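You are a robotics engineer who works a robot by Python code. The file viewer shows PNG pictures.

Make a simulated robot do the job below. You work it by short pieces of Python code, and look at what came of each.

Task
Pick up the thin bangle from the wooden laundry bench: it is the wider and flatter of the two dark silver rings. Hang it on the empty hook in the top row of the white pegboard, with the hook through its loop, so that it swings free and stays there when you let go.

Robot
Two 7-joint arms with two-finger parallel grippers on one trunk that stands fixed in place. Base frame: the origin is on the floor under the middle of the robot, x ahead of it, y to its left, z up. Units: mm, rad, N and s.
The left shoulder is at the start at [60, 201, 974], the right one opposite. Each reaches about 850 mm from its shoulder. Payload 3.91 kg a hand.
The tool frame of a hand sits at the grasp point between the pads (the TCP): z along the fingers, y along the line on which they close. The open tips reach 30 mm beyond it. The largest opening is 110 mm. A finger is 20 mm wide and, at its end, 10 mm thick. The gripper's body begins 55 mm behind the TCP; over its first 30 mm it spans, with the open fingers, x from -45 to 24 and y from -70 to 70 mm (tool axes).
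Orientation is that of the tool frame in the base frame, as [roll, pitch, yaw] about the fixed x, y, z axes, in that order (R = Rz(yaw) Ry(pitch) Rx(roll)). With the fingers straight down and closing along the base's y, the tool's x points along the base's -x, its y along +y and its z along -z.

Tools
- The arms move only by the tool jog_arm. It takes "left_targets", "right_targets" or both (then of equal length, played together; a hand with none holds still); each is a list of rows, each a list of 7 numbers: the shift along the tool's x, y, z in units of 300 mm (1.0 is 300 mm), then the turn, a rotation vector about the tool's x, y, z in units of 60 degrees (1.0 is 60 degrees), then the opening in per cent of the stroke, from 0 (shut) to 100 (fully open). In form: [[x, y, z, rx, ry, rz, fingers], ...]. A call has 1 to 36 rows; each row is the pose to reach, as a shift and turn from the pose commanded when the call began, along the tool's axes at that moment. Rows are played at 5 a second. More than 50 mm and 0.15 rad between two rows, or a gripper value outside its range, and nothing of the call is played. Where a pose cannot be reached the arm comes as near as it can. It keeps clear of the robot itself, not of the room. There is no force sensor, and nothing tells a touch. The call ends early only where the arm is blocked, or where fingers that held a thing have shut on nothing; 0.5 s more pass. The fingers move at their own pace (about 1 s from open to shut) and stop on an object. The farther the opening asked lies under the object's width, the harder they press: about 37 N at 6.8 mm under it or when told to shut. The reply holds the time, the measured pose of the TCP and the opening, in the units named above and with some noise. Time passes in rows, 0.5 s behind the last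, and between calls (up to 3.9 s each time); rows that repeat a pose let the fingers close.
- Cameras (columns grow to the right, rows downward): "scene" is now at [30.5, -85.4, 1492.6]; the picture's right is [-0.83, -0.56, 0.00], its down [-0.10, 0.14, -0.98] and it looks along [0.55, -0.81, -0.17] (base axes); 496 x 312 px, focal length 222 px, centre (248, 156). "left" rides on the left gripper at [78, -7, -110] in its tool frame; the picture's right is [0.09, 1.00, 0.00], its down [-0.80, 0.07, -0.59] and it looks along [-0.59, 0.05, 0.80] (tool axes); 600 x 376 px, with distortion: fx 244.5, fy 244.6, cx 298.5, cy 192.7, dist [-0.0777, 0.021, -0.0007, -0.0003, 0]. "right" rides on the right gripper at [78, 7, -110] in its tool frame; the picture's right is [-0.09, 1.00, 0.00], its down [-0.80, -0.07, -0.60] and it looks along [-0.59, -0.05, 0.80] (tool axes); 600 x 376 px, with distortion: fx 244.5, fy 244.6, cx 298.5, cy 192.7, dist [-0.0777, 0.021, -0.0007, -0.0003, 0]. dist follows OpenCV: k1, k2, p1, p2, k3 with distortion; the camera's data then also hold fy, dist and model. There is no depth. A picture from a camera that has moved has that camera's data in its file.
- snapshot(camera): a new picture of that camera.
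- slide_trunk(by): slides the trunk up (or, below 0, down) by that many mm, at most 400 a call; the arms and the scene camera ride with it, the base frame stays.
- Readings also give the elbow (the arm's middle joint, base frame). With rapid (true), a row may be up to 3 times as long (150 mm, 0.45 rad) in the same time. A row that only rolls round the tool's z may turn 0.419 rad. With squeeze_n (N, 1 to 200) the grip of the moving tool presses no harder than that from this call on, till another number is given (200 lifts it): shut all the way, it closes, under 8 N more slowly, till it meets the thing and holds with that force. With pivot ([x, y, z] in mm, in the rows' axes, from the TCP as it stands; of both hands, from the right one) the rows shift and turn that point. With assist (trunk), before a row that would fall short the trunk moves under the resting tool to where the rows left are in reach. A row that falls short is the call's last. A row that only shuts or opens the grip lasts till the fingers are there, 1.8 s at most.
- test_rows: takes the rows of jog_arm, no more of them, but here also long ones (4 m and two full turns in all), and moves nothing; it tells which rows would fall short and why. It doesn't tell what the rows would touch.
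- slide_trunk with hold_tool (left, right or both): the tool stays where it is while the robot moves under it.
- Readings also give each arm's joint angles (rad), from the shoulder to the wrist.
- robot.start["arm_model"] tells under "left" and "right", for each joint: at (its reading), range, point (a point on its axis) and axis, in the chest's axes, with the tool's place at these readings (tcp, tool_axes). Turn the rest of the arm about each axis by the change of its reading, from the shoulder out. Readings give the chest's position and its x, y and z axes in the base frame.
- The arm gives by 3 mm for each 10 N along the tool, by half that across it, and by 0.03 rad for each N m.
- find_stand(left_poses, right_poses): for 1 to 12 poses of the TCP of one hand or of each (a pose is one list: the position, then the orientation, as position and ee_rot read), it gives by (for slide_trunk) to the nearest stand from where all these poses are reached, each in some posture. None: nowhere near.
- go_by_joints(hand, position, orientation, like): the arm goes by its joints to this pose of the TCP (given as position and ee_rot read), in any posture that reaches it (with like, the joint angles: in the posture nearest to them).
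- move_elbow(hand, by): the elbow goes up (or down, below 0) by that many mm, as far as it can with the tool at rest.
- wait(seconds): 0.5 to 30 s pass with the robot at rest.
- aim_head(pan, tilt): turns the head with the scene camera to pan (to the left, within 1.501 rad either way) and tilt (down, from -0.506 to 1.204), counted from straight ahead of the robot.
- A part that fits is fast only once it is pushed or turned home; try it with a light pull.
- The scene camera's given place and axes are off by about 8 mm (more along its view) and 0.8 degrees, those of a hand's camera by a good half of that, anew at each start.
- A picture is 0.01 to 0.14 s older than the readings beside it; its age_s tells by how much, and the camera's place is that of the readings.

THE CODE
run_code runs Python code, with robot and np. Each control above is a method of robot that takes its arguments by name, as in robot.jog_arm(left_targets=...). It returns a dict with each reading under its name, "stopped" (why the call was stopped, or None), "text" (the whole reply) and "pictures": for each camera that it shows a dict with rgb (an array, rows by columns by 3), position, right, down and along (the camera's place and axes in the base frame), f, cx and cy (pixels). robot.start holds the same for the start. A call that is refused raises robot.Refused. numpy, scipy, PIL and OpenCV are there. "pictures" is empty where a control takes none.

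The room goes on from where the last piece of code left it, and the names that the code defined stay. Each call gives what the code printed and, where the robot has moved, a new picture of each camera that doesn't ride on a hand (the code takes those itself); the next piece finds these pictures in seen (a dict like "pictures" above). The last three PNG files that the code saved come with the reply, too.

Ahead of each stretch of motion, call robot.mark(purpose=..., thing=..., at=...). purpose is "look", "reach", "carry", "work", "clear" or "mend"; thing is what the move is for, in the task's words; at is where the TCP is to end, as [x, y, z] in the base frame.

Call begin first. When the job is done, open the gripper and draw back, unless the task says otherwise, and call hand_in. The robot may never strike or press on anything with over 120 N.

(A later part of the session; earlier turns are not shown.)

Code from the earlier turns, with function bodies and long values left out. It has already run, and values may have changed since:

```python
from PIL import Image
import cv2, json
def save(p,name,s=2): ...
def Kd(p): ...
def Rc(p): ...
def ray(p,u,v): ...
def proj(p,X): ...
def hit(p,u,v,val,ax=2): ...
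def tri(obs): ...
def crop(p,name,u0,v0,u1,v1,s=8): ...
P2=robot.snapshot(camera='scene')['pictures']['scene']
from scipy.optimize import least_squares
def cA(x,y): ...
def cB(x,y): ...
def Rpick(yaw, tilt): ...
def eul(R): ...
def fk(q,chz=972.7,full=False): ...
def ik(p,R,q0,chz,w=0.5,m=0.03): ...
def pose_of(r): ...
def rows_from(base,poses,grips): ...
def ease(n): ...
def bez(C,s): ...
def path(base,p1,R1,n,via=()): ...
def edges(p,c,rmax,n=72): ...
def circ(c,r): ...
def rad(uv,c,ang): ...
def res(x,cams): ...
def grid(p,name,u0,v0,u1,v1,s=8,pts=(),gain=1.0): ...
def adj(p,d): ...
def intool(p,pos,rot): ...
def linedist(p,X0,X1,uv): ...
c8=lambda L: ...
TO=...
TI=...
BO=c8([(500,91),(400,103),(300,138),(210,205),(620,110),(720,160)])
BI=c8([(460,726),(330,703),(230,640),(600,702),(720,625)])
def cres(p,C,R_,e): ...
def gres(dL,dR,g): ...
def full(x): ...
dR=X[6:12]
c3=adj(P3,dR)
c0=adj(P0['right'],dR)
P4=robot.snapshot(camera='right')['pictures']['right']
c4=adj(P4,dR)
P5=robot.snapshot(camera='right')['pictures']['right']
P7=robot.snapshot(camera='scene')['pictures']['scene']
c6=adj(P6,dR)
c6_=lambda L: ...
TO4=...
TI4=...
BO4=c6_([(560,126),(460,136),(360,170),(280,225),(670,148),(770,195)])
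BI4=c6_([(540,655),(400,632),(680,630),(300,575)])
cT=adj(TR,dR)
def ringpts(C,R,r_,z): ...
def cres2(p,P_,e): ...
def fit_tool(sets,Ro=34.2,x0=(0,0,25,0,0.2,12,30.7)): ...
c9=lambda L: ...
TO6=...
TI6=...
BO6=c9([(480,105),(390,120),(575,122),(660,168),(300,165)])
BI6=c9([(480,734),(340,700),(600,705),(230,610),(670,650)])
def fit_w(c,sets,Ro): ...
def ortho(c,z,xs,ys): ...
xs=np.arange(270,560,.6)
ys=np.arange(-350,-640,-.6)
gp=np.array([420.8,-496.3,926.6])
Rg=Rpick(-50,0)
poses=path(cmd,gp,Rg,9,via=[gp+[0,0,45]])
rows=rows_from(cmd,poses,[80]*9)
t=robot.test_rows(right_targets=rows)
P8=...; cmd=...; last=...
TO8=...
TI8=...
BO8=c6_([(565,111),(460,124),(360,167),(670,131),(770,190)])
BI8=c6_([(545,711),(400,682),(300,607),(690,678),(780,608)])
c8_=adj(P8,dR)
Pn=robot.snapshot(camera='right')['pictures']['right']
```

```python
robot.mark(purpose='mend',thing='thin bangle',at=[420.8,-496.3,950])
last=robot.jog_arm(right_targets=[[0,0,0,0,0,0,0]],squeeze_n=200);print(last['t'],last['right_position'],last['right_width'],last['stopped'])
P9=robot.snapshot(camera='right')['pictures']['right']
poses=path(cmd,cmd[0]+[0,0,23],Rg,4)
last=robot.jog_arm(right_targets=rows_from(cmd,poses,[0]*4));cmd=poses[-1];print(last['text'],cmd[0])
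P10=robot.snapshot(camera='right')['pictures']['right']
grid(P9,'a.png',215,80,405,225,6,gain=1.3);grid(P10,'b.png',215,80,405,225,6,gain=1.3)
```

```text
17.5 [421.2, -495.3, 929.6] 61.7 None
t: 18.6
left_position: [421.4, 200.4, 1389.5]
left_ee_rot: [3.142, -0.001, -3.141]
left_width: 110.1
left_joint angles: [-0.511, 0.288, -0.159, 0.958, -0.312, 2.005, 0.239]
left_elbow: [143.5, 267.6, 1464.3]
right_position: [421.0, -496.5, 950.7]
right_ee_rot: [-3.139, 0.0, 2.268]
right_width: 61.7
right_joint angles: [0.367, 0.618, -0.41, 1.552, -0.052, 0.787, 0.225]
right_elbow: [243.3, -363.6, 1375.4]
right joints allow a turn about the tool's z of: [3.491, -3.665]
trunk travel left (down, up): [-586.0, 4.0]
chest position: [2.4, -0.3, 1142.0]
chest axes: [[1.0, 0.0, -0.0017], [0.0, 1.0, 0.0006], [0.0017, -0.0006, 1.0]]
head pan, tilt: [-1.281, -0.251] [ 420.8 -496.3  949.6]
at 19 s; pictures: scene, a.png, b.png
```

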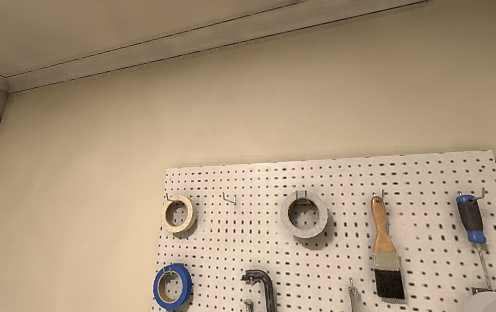

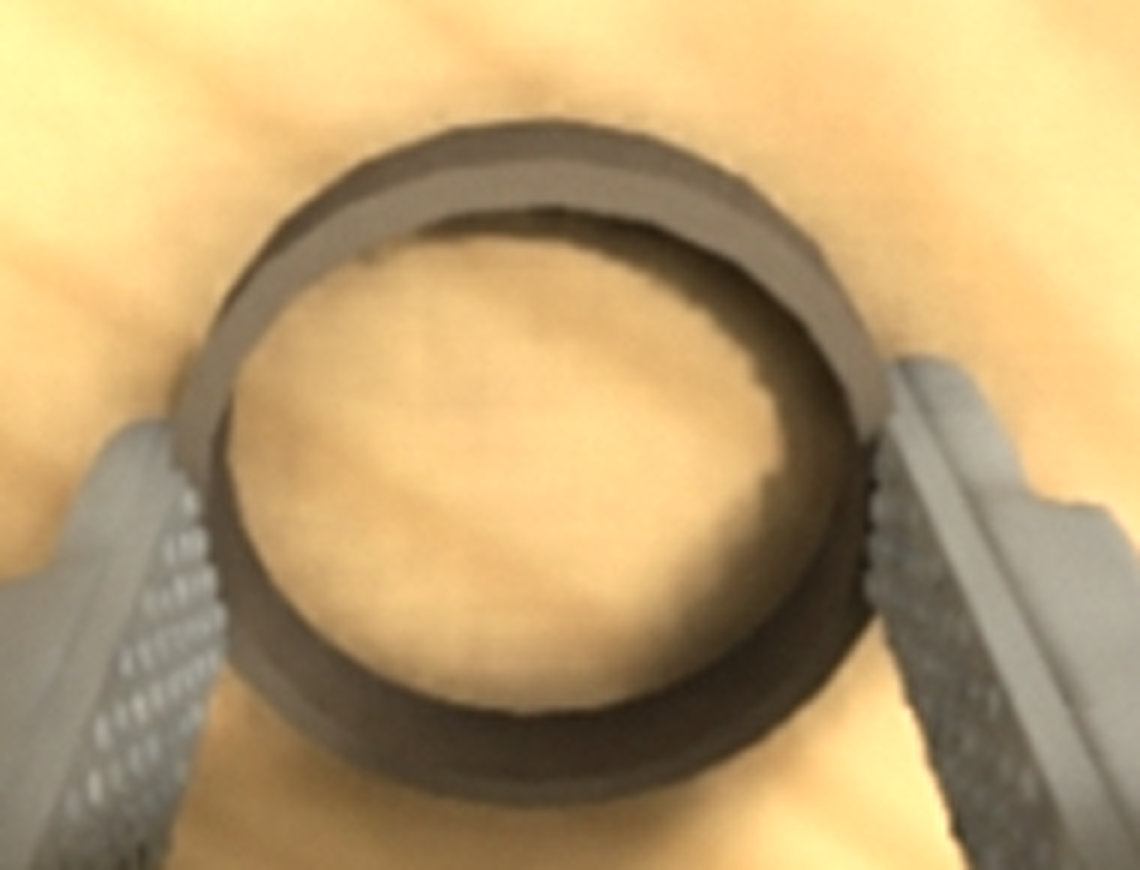

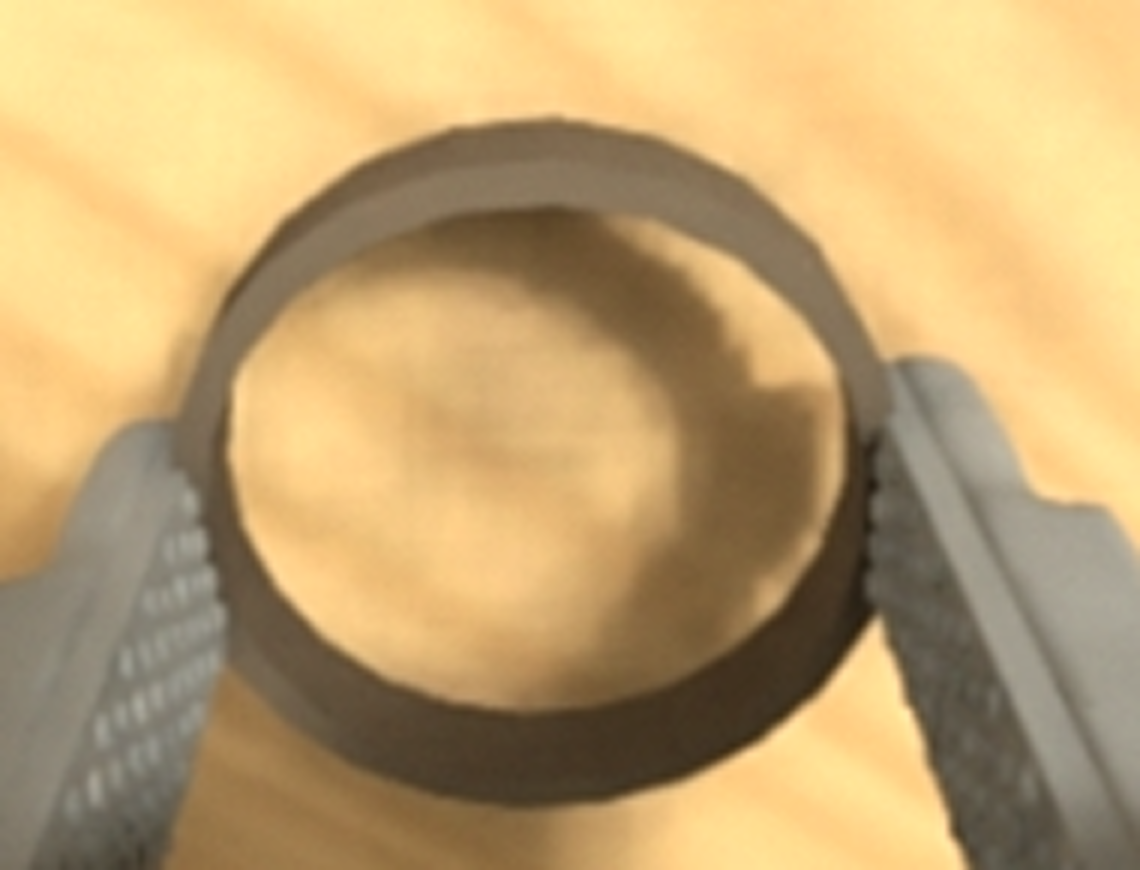

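```python
last=robot.wait(seconds=1.5);print(last['t'],last['right_position'],last['right_width'],last['stopped'])
P11=robot.snapshot(camera='right')['pictures']['right'];grid(P11,'b.png',215,80,405,225,6,gain=1.3)
def vedges(p):
    g=np.asarray(p['rgb']).astype(float)[:,300:310,0].mean(1);out=[]
    d=np.gradient(g)
    for a,b,sg in[(92,106,-1),(190,205,-1),(208,220,1)]:
        w=np.clip(sg*d[a:b],0,None)**2;out.append((w*np.arange(a,b)).sum()/w.sum())
    return np.array(out)
for p in(P9,P10,P11):print(vedges(p))
P12=robot.snapshot(camera='scene')['pictures']['scene']
crop(P12,'a.png',200,170,260,230,14);print(P12['position'],proj(P12,[[238,-750,1737],[238,-667,1740],[238,-658,1759]]))
```

```text
20.1 [421.0, -496.6, 950.3] 61.7 None
[ 99.338 197.191 213.949]
[ 99.352 197.164 214.145]
[ 99.338 197.154 214.133]
[  -0.9  -88.5 1702.6] [[235.293 201.165]
 [225.104 198.603]
 [224.038 191.372]]
at 20 s; pictures: scene, b.png, a.png
```

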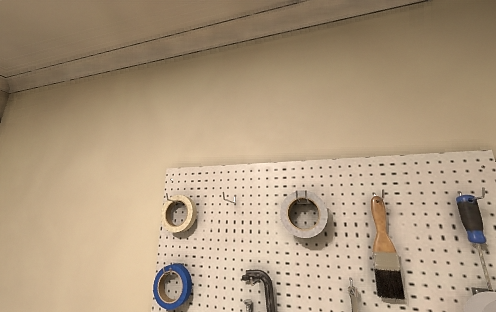

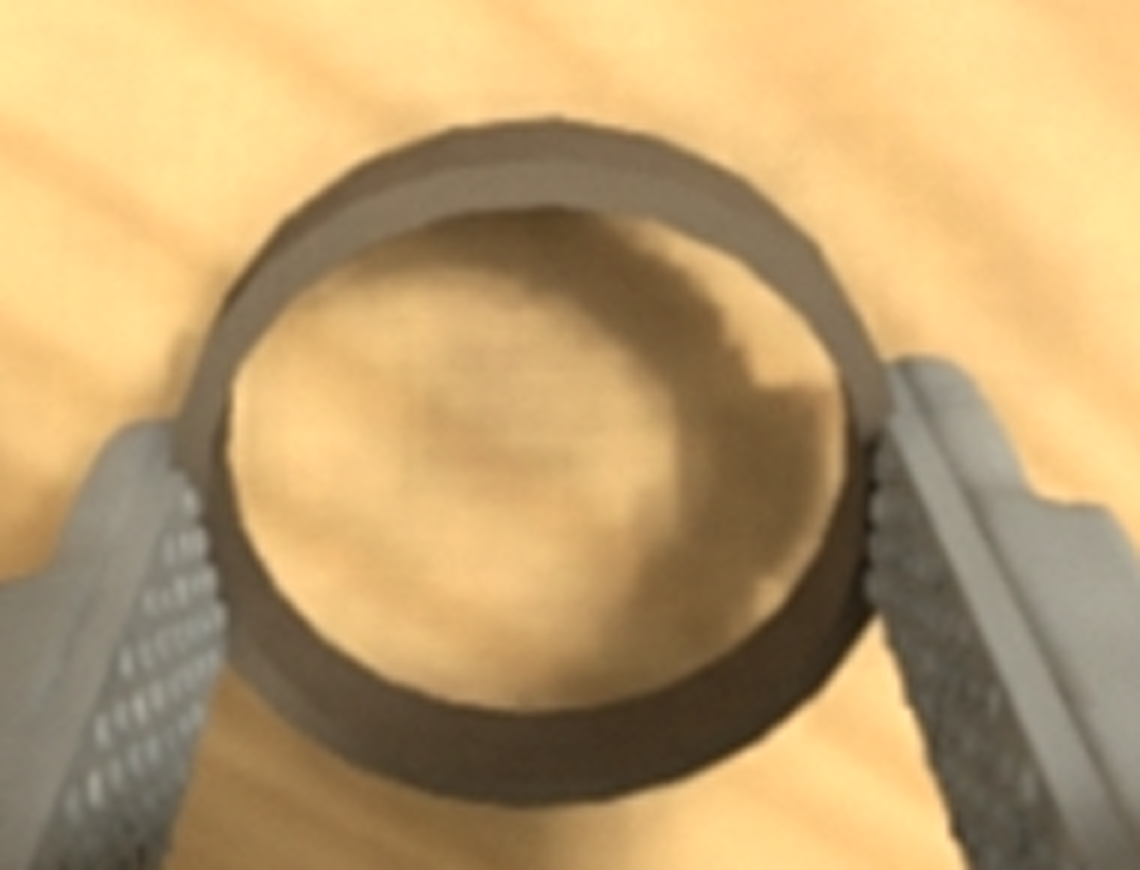

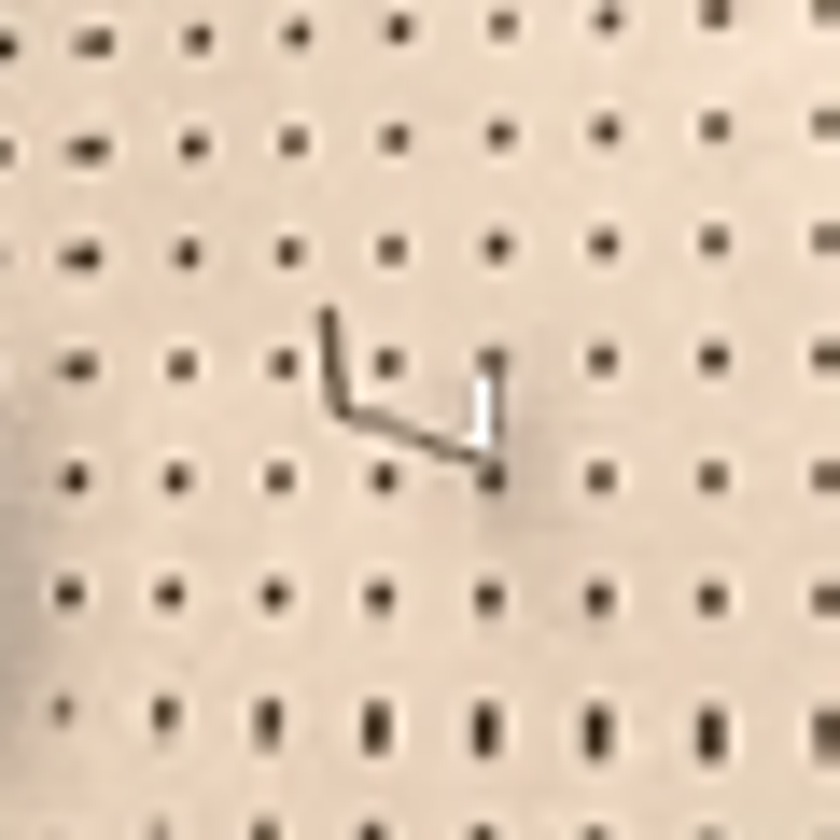

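```python
cC=lambda x,y:(198+x/14,148+y/14);cD=lambda x,y:(200+x/14,170+y/14)
H={}
for nm,A,C,D in [('hole',(436,612),(521,654),(489,597)),('hole2',(754,271),(743,306),(714,241)),('root',(432,478),(508,510),(478,460)),('bend',(303,357),(380,443),(340,411)),('tip',(288,260),(366,342),(327,308))]:
    o=tri([(P2,*cA(*A)),(P7,*cC(*C)),(P12,*cD(*D))]);H[nm]=o[0];print(nm,o)
rc=np.array([0,0,26.4])
for tilt in(108,112,116):
    Rh=Rpick(-90,tilt)
    preh=np.array([238,-600,1750.])-Rh@rc
    poses=path(cmd,preh,Rh,30,via=[cmd[0]+[0,0,270],preh+[90,70,-170]])
    rows=rows_from(cmd,poses,[0]*30)
    print(tilt,np.linalg.norm(np.diff([p for p,_ in poses],axis=0),axis=1).max())
    ext=poses+[(np.array(c)-Rh@rc,Rh) for c in[(238,-640,1750),(238,-680,1750),(238,-715,1745),(238,-720,1715)]]
    print(robot.test_rows(right_targets=rows_from(cmd,ext,[0]*34))['text'])
    q=np.array(last['right_joint angles'])
    for i,(p,R) in enumerate(ext):
        q,e1,e2=ik(p,R,q,1142)
        if tilt==112 and i%3==0: print(i,p,q,round(e1,1),fk(q,1142,True)[2][3])
```

```text
hole (array([ 234.03 , -739.21 , 1702.483]), [array([-0.263, -0.016]), array([0.108, 0.021]), array([ 0.211, -0.003])])
hole2 (array([ 167.655, -712.488, 1771.666]), [array([-5.308, -0.787]), array([2.678, 0.067]), array([2.955, 0.82 ])])
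root (array([ 232.585, -727.853, 1731.612]), [array([-0.612, -0.148]), array([0.369, 0.385]), array([ 0.316, -0.241])])
bend (array([ 234.215, -655.354, 1737.323]), [array([-0.396, -0.039]), array([0.022, 0.06 ]), array([ 0.447, -0.024])])
tip (array([ 235.274, -649.267, 1756.547]), [array([-0.287, -0.034]), array([0.011, 0.059]), array([ 0.342, -0.027])])
108 46.5244096633913
every row is in reach
112 46.39627488233804
every row is in reach
0 [ 420.798 -496.3    951.82 ] [ 0.363  0.622 -0.412  1.547 -0.053  0.786  0.229] 0.0 [ 243.58  -361.593 1376.437]
3 [ 420.288 -496.356  985.044] [ 0.268  0.54  -0.474  1.599 -0.122  0.766  0.316] 0.0 [ 227.062 -344.399 1398.863]
6 [ 416.411 -496.866 1057.057] [ 0.045  0.375 -0.606  1.676 -0.33   0.772  0.536] 0.0 [ 183.099 -314.833 1435.855]
9 [ 404.894 -498.835 1163.117] [-0.235  0.139 -0.674  1.708 -0.742  0.936  0.885] 0.0 [ 105.255 -306.196 1460.449]
12 [ 383.071 -503.842 1292.066] [-0.384 -0.07  -0.521  1.646 -1.142  1.265  1.087] 0.0 [  37.635 -325.639 1455.957]
15 [ 351.992 -513.422 1426.634] [-0.44  -0.159 -0.342  1.501 -1.471  1.506  1.059] 0.0 [  11.035 -337.564 1447.927]
18 [ 316.334 -527.928 1547.992] [-0.447 -0.176 -0.227  1.323 -1.783  1.55   0.939] 0.0 [   6.052 -339.885 1446.048]
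21 [ 282.464 -545.538 1642.1  ] [-0.43  -0.169 -0.187  1.157 -2.022  1.437  0.858] 0.0 [   7.839 -338.233 1447.103]
24 [ 256.096 -562.258 1703.595] [-0.405 -0.155 -0.203  1.027 -2.166  1.28   0.855] 0.0 [  11.461 -335.583 1448.867]
27 [ 240.951 -573.25  1734.474] [-0.384 -0.143 -0.235  0.949 -2.232  1.17   0.887] 0.0 [  14.919 -333.378 1450.341]
30 [ 238.    -615.522 1740.11 ] [-0.321 -0.098 -0.382  0.833 -2.12   0.996  0.93 ] 0.0 [  28.003 -326.886 1454.637]
33 [ 238.    -695.522 1705.11 ] [-0.016 -0.015 -0.582  0.788 -1.865  0.707  1.132] 0.0 [  54.515 -317.652 1459.715]
116 46.2725428297645
every row is in reach
at 20 s; pictures: scene
```

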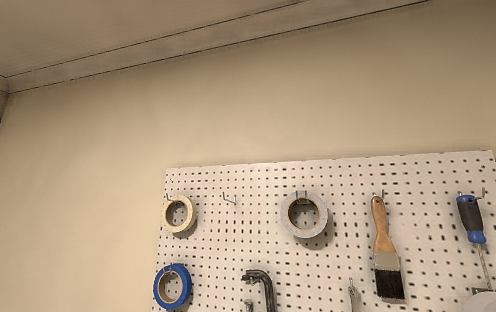

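```python
Rh=Rpick(-90,108)
preh=np.array([236,-590,1747.])-Rh@rc
poses=path(cmd,preh,Rh,30,via=[cmd[0]+[0,0,270],preh+[80,70,-160]])
rows=rows_from(cmd,poses,[0]*30)
robot.mark(purpose='carry',thing='thin bangle to the empty top-row hook',at=[236,-680,1703])
last=robot.jog_arm(right_targets=rows);cmd=poses[-1];print(last['text'],cmd[0])
P13=robot.snapshot(camera='right')['pictures']['right'];save(P13,'right.png')
P14=robot.snapshot(camera='scene')['pictures']['scene'];crop(P14,'a.png',150,140,330,290,6)
print(intool(P13,last['right_position'],last['right_ee_rot'])['position'])
print(proj(adj(P13,dR),[H['root'],H['bend'],H['tip']]))
```

```text
t: 27.1
left_position: [421.4, 200.4, 1389.4]
left_ee_rot: [3.142, -0.001, -3.141]
left_width: 110.1
left_joint angles: [-0.511, 0.291, -0.161, 0.956, -0.311, 2.005, 0.237]
left_elbow: [143.5, 269.7, 1461.5]
right_position: [234.6, -564.8, 1738.3]
right_ee_rot: [0.0, 1.258, -1.563]
right_width: 61.7
right_joint angles: [-0.421, -0.14, -0.19, 0.909, -2.22, 1.23, 0.812]
right_elbow: [18.9, -333.6, 1448.0]
right joints allow a turn about the tool's z of: [2.269, -3.84]
trunk travel left (down, up): [-586.0, 4.0]
chest position: [0.8, 0.2, 1142.3]
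chest axes: [[1.0, 0.0, -0.0009], [0.0, 1.0, 0.0005], [0.0009, -0.0005, 1.0]]
head pan, tilt: [-1.281, -0.251] [ 236.    -564.892 1738.842]
[  79.712    4.927 -110.347]
[[297.104  38.465]
 [302.233  88.352]
 [305.97  115.545]]
at 27 s; pictures: scene, right.png, a.png
```

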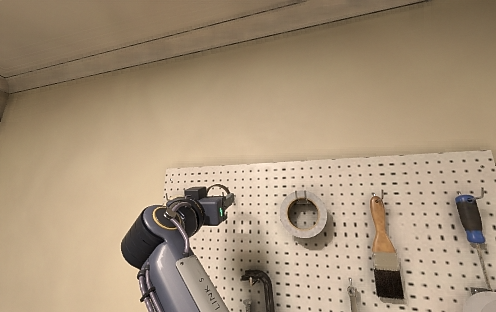

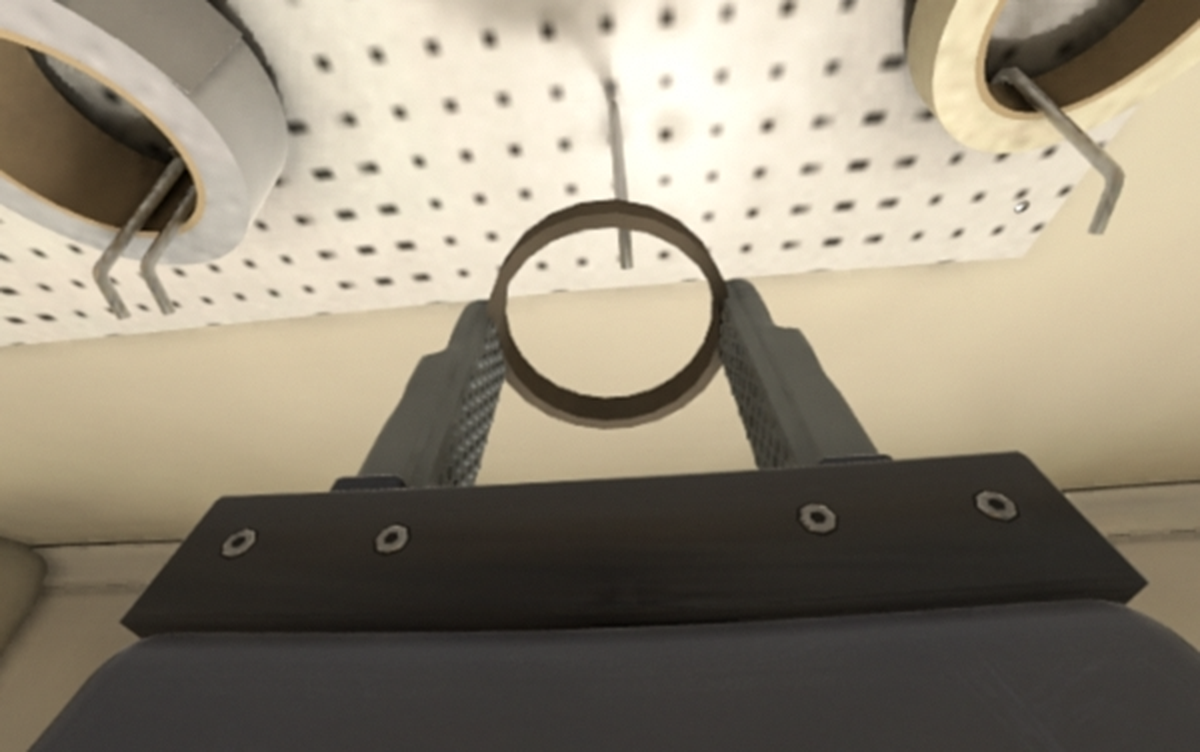

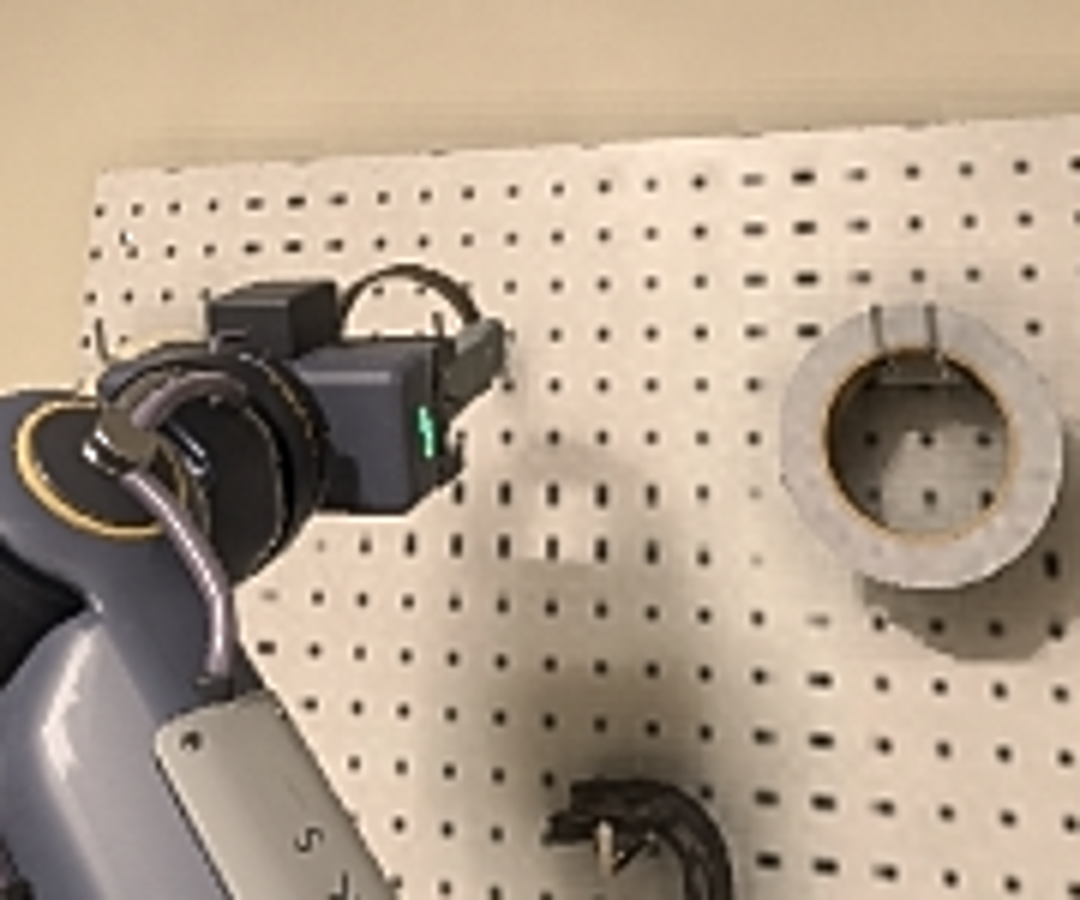

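```python
c13=adj(P13,dR)
holes={0:dict(zip(range(-4,5),[(394,112),(450,106),(503,98),(556,94),(611,88),(666,81),(721,76),(777,71),(832,67)])),
-1:dict(zip(range(-5,4),[(323,63),(377,55),(432,47),(489,39),(547,31),(607,23),(667,18),(727,12),(787,8)])),
1:{-3:(466,156),-2:(515,150),-1:(565,144),1:(665,134),2:(716,129),3:(767,125)}}
ij=np.array([(i,j) for j in holes for i in holes[j]]);uvh=np.array([holes[j][i] for j in holes for i in holes[j]])/2-.5
for pitch in(25.0,25.4):
    s=least_squares(lambda x:(proj(c13,x+np.c_[ij[:,0]*pitch,0*ij[:,0],ij[:,1]*pitch])-uvh).ravel(),[236,-745,1730]);o=s.x
    print(pitch,o,np.std(s.fun))
    # scene camera shifted onto the same hole
    sc=dict(P12);sc['position']=P12['position']+(o-hit(P12,*cD(491,478),o[1],1))
    print('  tip',tri([(sc,*cD(327,308)),(c13,313,133.5)]),'tip by plane',hit(sc,*cD(327,308),o[0],0),'bend',hit(sc,*cD(340,411),o[0],0),'root',hit(sc,*cD(478,460),o[0],0))
print('ring in scene',proj(P14,[cmd[0]+Rh@[-34.2,0,20.5]]),(150+400/6,140+266/6))
print(vedges(P13))
grid(P13,'a.png',260,20,370,150,7)
```

```text
25.0 [ 239.19  -730.51  1737.044] 0.4660614157056229
  tip (array([ 239.457, -638.391, 1765.342]), [array([-0.021, -0.01 ]), array([-0.131, -0.079])]) tip by plane [ 239.19  -638.029 1765.253] bend [ 239.19  -645.765 1746.522] root [ 239.19  -722.237 1740.492]
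25.4 [ 239.229 -734.3   1738.587] 0.4660614157041668
  tip (array([ 239.299, -640.605, 1767.066]), [array([-0.103, -0.051]), array([-0.399, -0.24 ])]) tip by plane [ 239.229 -641.273 1766.963] bend [ 239.229 -649.055 1748.121] root [ 239.229 -725.978 1742.056]
ring in scene [[210.969 180.587]] (216.66666666666669, 184.33333333333334)
[ 99.441 198.057 212.722]
at 27 s; pictures: a.png
```

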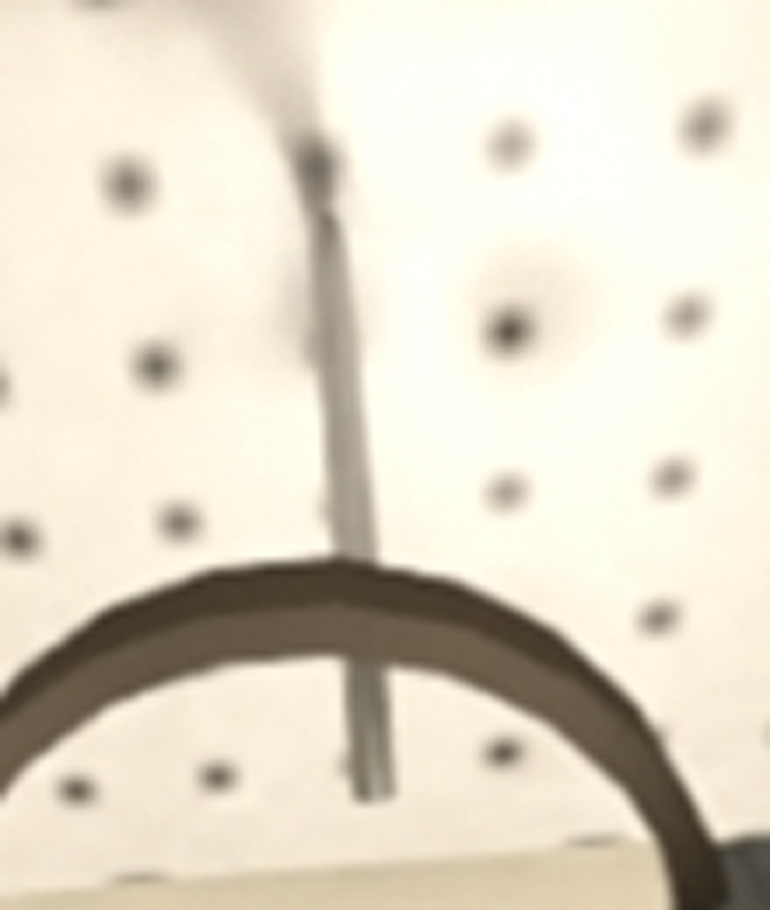

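```python
hook=np.vstack([np.linspace([239.3,-640,1766],[239.2,-648,1747.3],15),np.linspace([239.2,-648,1747.3],[239.2,-726,1741.3],50)])
def clear(C,R=Rh):
    L=(hook-C)@R;rr=np.hypot(L[:,0],L[:,1])
    return (np.hypot(np.maximum(np.abs(rr-32.3)-1.9,0),np.maximum(np.abs(L[:,2])-6,0))-2).min()
off=Rh@rc
endc=np.array([240.,-692,1723])
poses=path(cmd,endc-off,Rh,12,via=[np.array([242,-620,1762])-off,np.array([240,-692,1768])-off])
for p,_ in poses: print(p+off,round(clear(p+off),1))
rows=rows_from(cmd,poses,[0]*12)
t=robot.test_rows(right_targets=rows);print(t['text'])
if 'every row' in t['text'] and min(clear(p+off) for p,_ in poses[:8])>10:
    robot.mark(purpose='carry',thing='thin bangle onto the empty top-row hook',at=(endc-off).tolist())
    last=robot.jog_arm(right_targets=rows);cmd=poses[-1];print(last['text'],cmd[0])
    P15=robot.snapshot(camera='right')['pictures']['right'];c15=adj(P15,dR)
    grid(P15,'right.png',150,0,470,290,4,pts=proj(c15,hook[::3]))
    P16=robot.snapshot(camera='scene')['pictures']['scene'];crop(P16,'a.png',190,165,280,245,10)
```

```text
[ 236.3   -591.569 1747.759] 47.1
[ 237.101 -596.56  1749.881] 41.8
[ 238.153 -605.524 1752.879] 32.8
[ 239.156 -618.594 1755.906] 21.3
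[ 239.883 -634.856 1757.831] 14.3
[ 240.25 -652.25 1757.5 ] 13.3
[ 240.315 -668.137 1754.155] 15.4
[ 240.219 -680.281 1747.844] 20.8
[ 240.097 -687.726 1739.621] 19.2
[ 240.024 -691.065 1731.369] 11.2
[ 240.002 -691.938 1725.256] 5.2
[ 240. -692. 1723.] 3.0
every row is in reach
t: 29.7
left_position: [421.5, 200.3, 1389.4]
left_ee_rot: [3.142, -0.001, -3.141]
left_width: 110.1
left_joint angles: [-0.511, 0.291, -0.161, 0.956, -0.311, 2.005, 0.237]
left_elbow: [143.5, 269.7, 1461.5]
right_position: [238.4, -669.0, 1715.6]
right_ee_rot: [0.002, 1.256, -1.563]
right_width: 61.7
right_joint angles: [-0.18, -0.049, -0.532, 0.763, -1.859, 0.85, 0.951]
right_elbow: [46.8, -320.3, 1458.5]
right joints allow a turn about the tool's z of: [1.92, -3.84]
trunk travel left (down, up): [-586.0, 4.0]
chest position: [1.0, 0.1, 1142.3]
chest axes: [[1.0, 0.0, -0.001], [0.0, 1.0, 0.0006], [0.001, -0.0006, 1.0]]
head pan, tilt: [-1.281, -0.251] [ 240.    -666.892 1714.842]
at 30 s; pictures: scene, right.png, a.png
```

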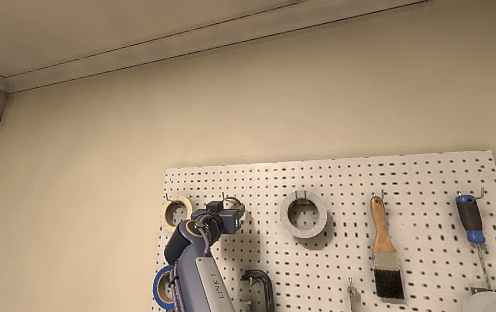

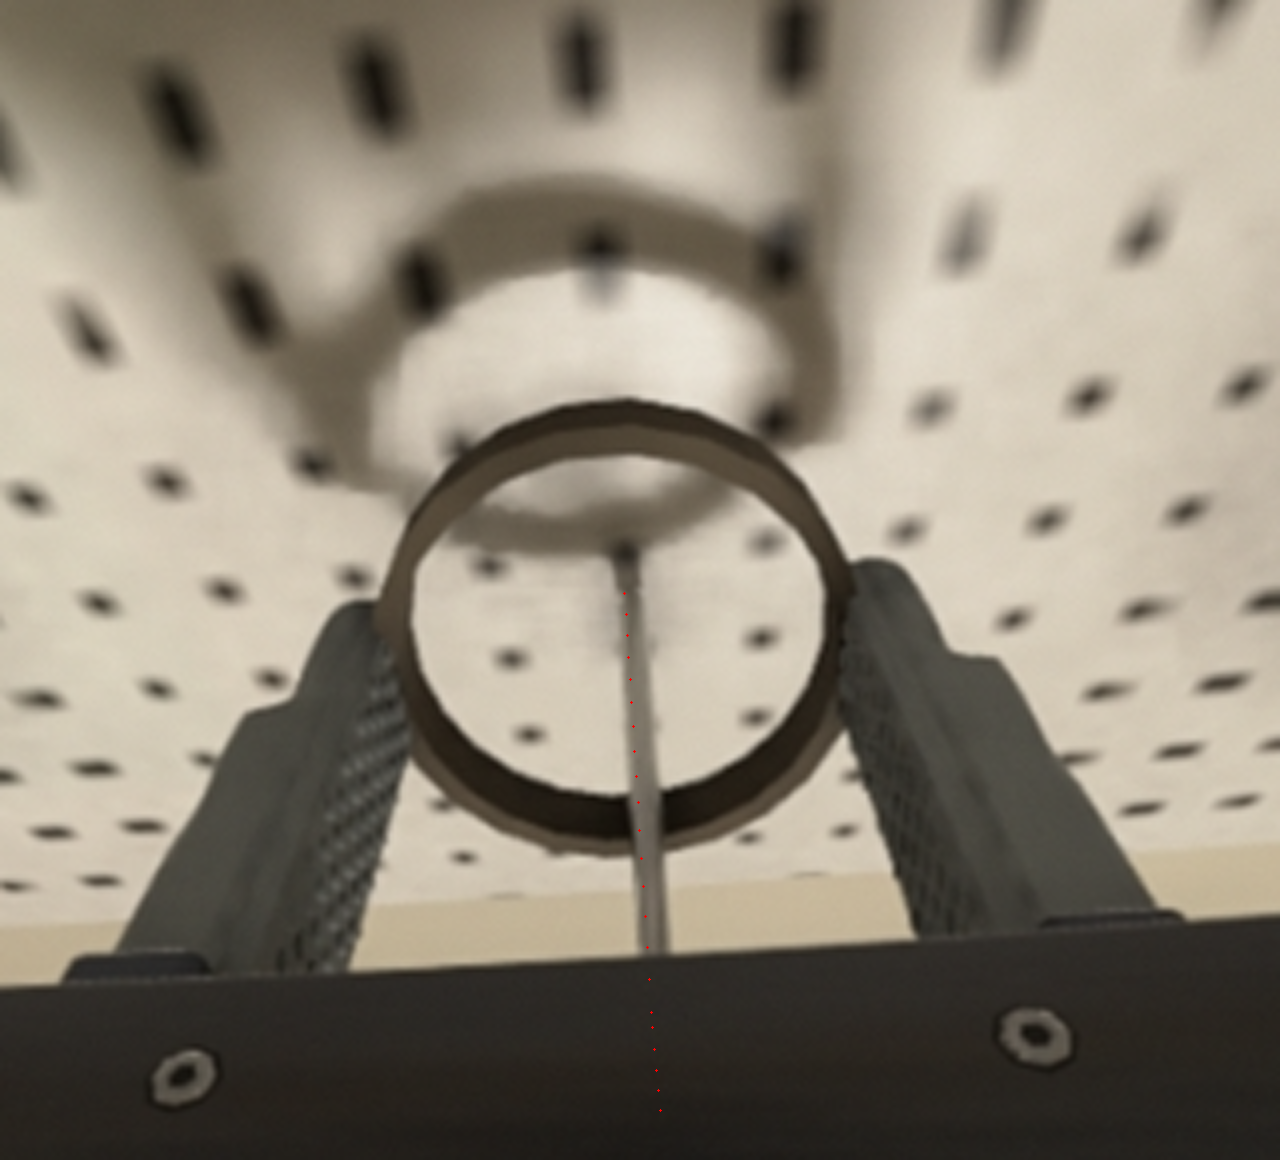

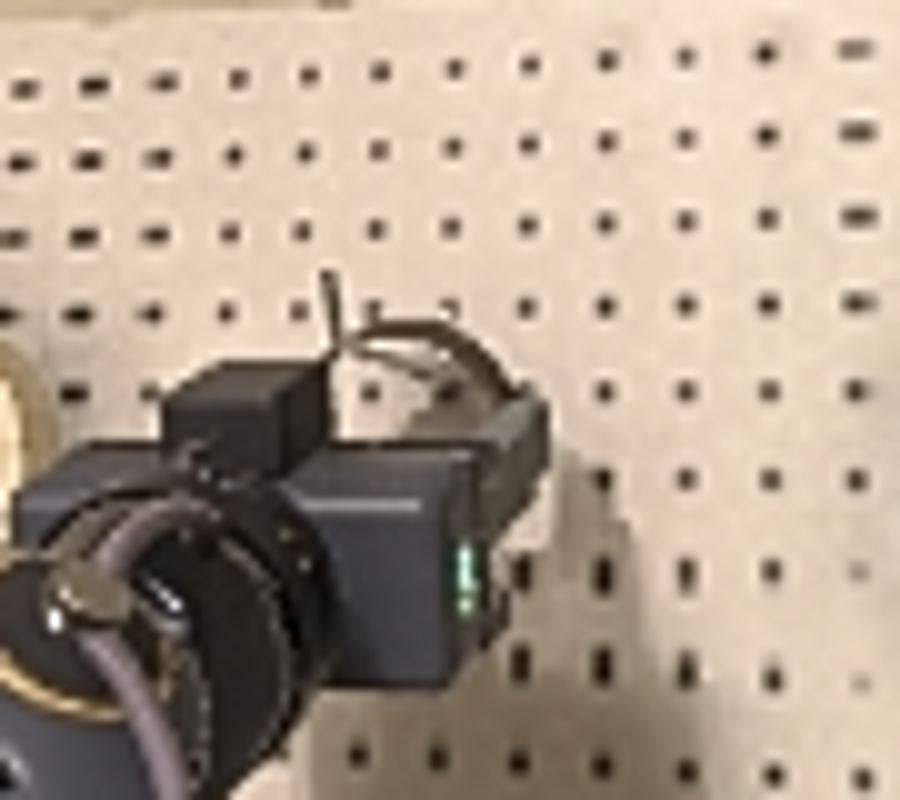

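```python
p1=cmd[0]+[1,0,-3]
back=p1+[0,125,-45]
robot.mark(purpose='clear',thing='thin bangle on the hook',at=back.tolist())
poses=[(p1,Rh),(p1,Rh)]+path((p1,Rh),back,Rh,8)
last=robot.jog_arm(right_targets=rows_from(cmd,poses,[0]+[100]*9));cmd=poses[-1];print(last['text'])
P17=robot.snapshot(camera='right')['pictures']['right'];save(P17,'right.png')
P18=robot.snapshot(camera='scene')['pictures']['scene'];crop(P18,'a.png',190,165,280,245,10)
```

```text
t: 33.0
left_position: [421.4, 200.5, 1389.3]
left_ee_rot: [3.142, -0.001, -3.141]
left_width: 110.1
left_joint angles: [-0.511, 0.291, -0.161, 0.955, -0.311, 2.005, 0.237]
left_elbow: [144.4, 269.4, 1461.5]
right_position: [239.6, -541.6, 1667.6]
right_ee_rot: [0.015, 1.257, -1.556]
right_width: 109.7
right_joint angles: [-0.339, -0.274, -0.126, 1.312, -2.281, 1.391, 1.04]
right_elbow: [-25.6, -341.9, 1438.7]
right joints allow a turn about the tool's z of: [2.094, -4.014]
trunk travel left (down, up): [-586.0, 4.0]
chest position: [0.9, 0.2, 1142.1]
chest axes: [[1.0, 0.0, -0.0009], [0.0, 1.0, 0.0005], [0.0009, -0.0005, 1.0]]
head pan, tilt: [-1.281, -0.251]
at 33 s; pictures: scene, right.png, a.png
```

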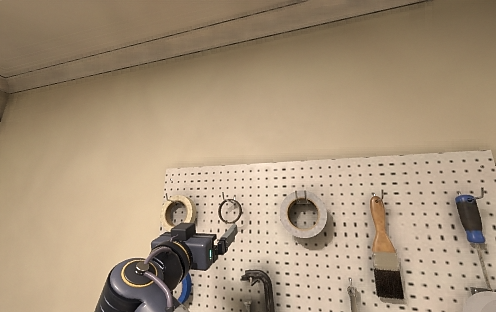

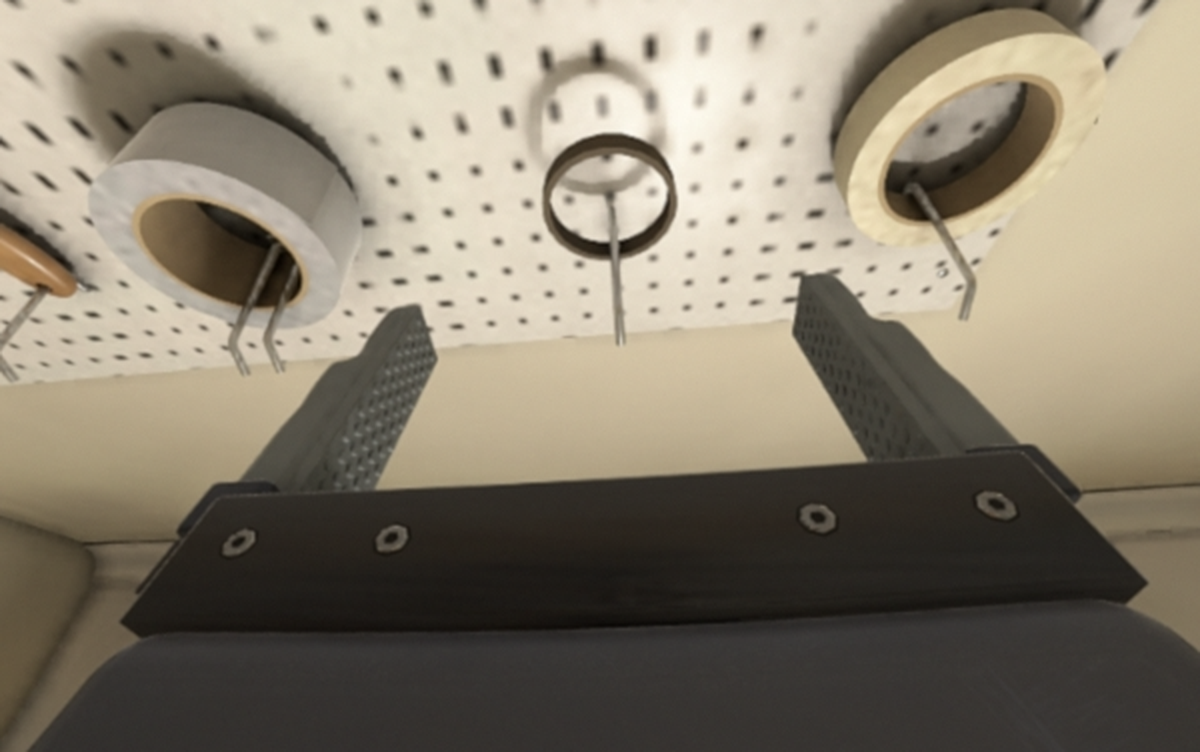

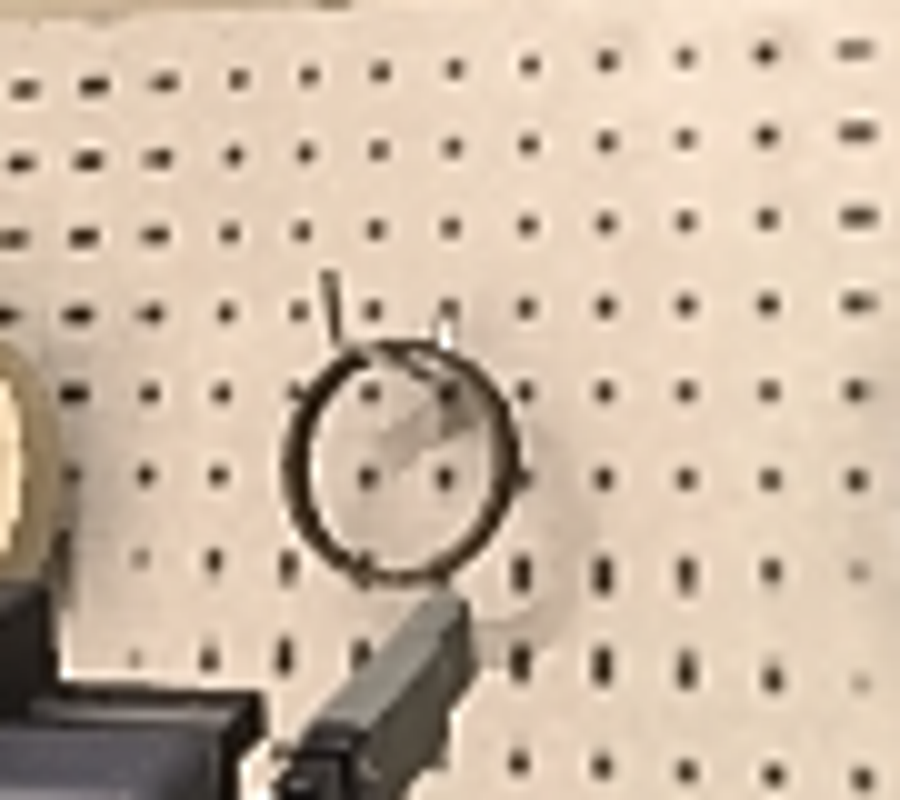

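```python
last=robot.wait(seconds=1.5)
P19=robot.snapshot(camera='right')['pictures']['right']
a=np.hstack([np.asarray(p['rgb'])[40:190,240:370] for p in(P17,P19)]).astype(np.uint8)
Image.fromarray(cv2.resize(a,None,fx=4,fy=4,interpolation=cv2.INTER_CUBIC)).save('a.png')
```

```text
at 34 s; pictures: scene, a.png
```

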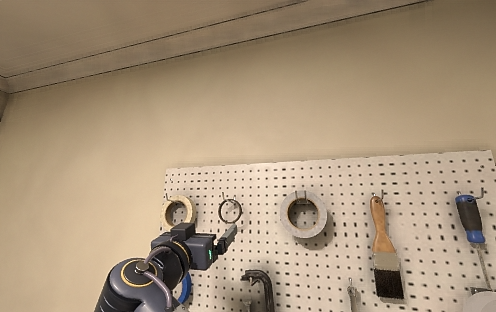

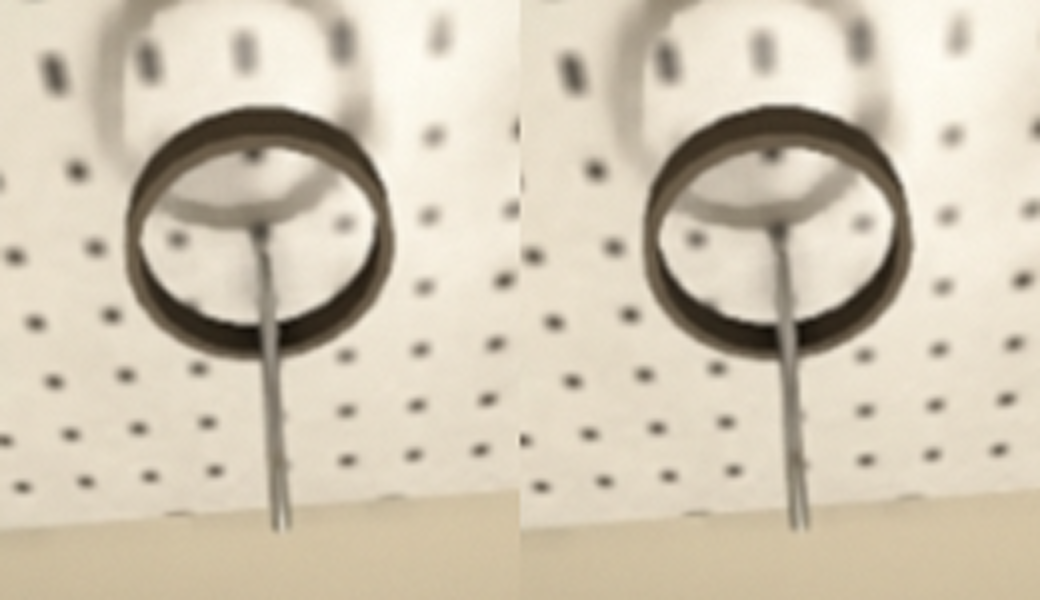

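Request:
hand_in()

```text
Handed in.
```

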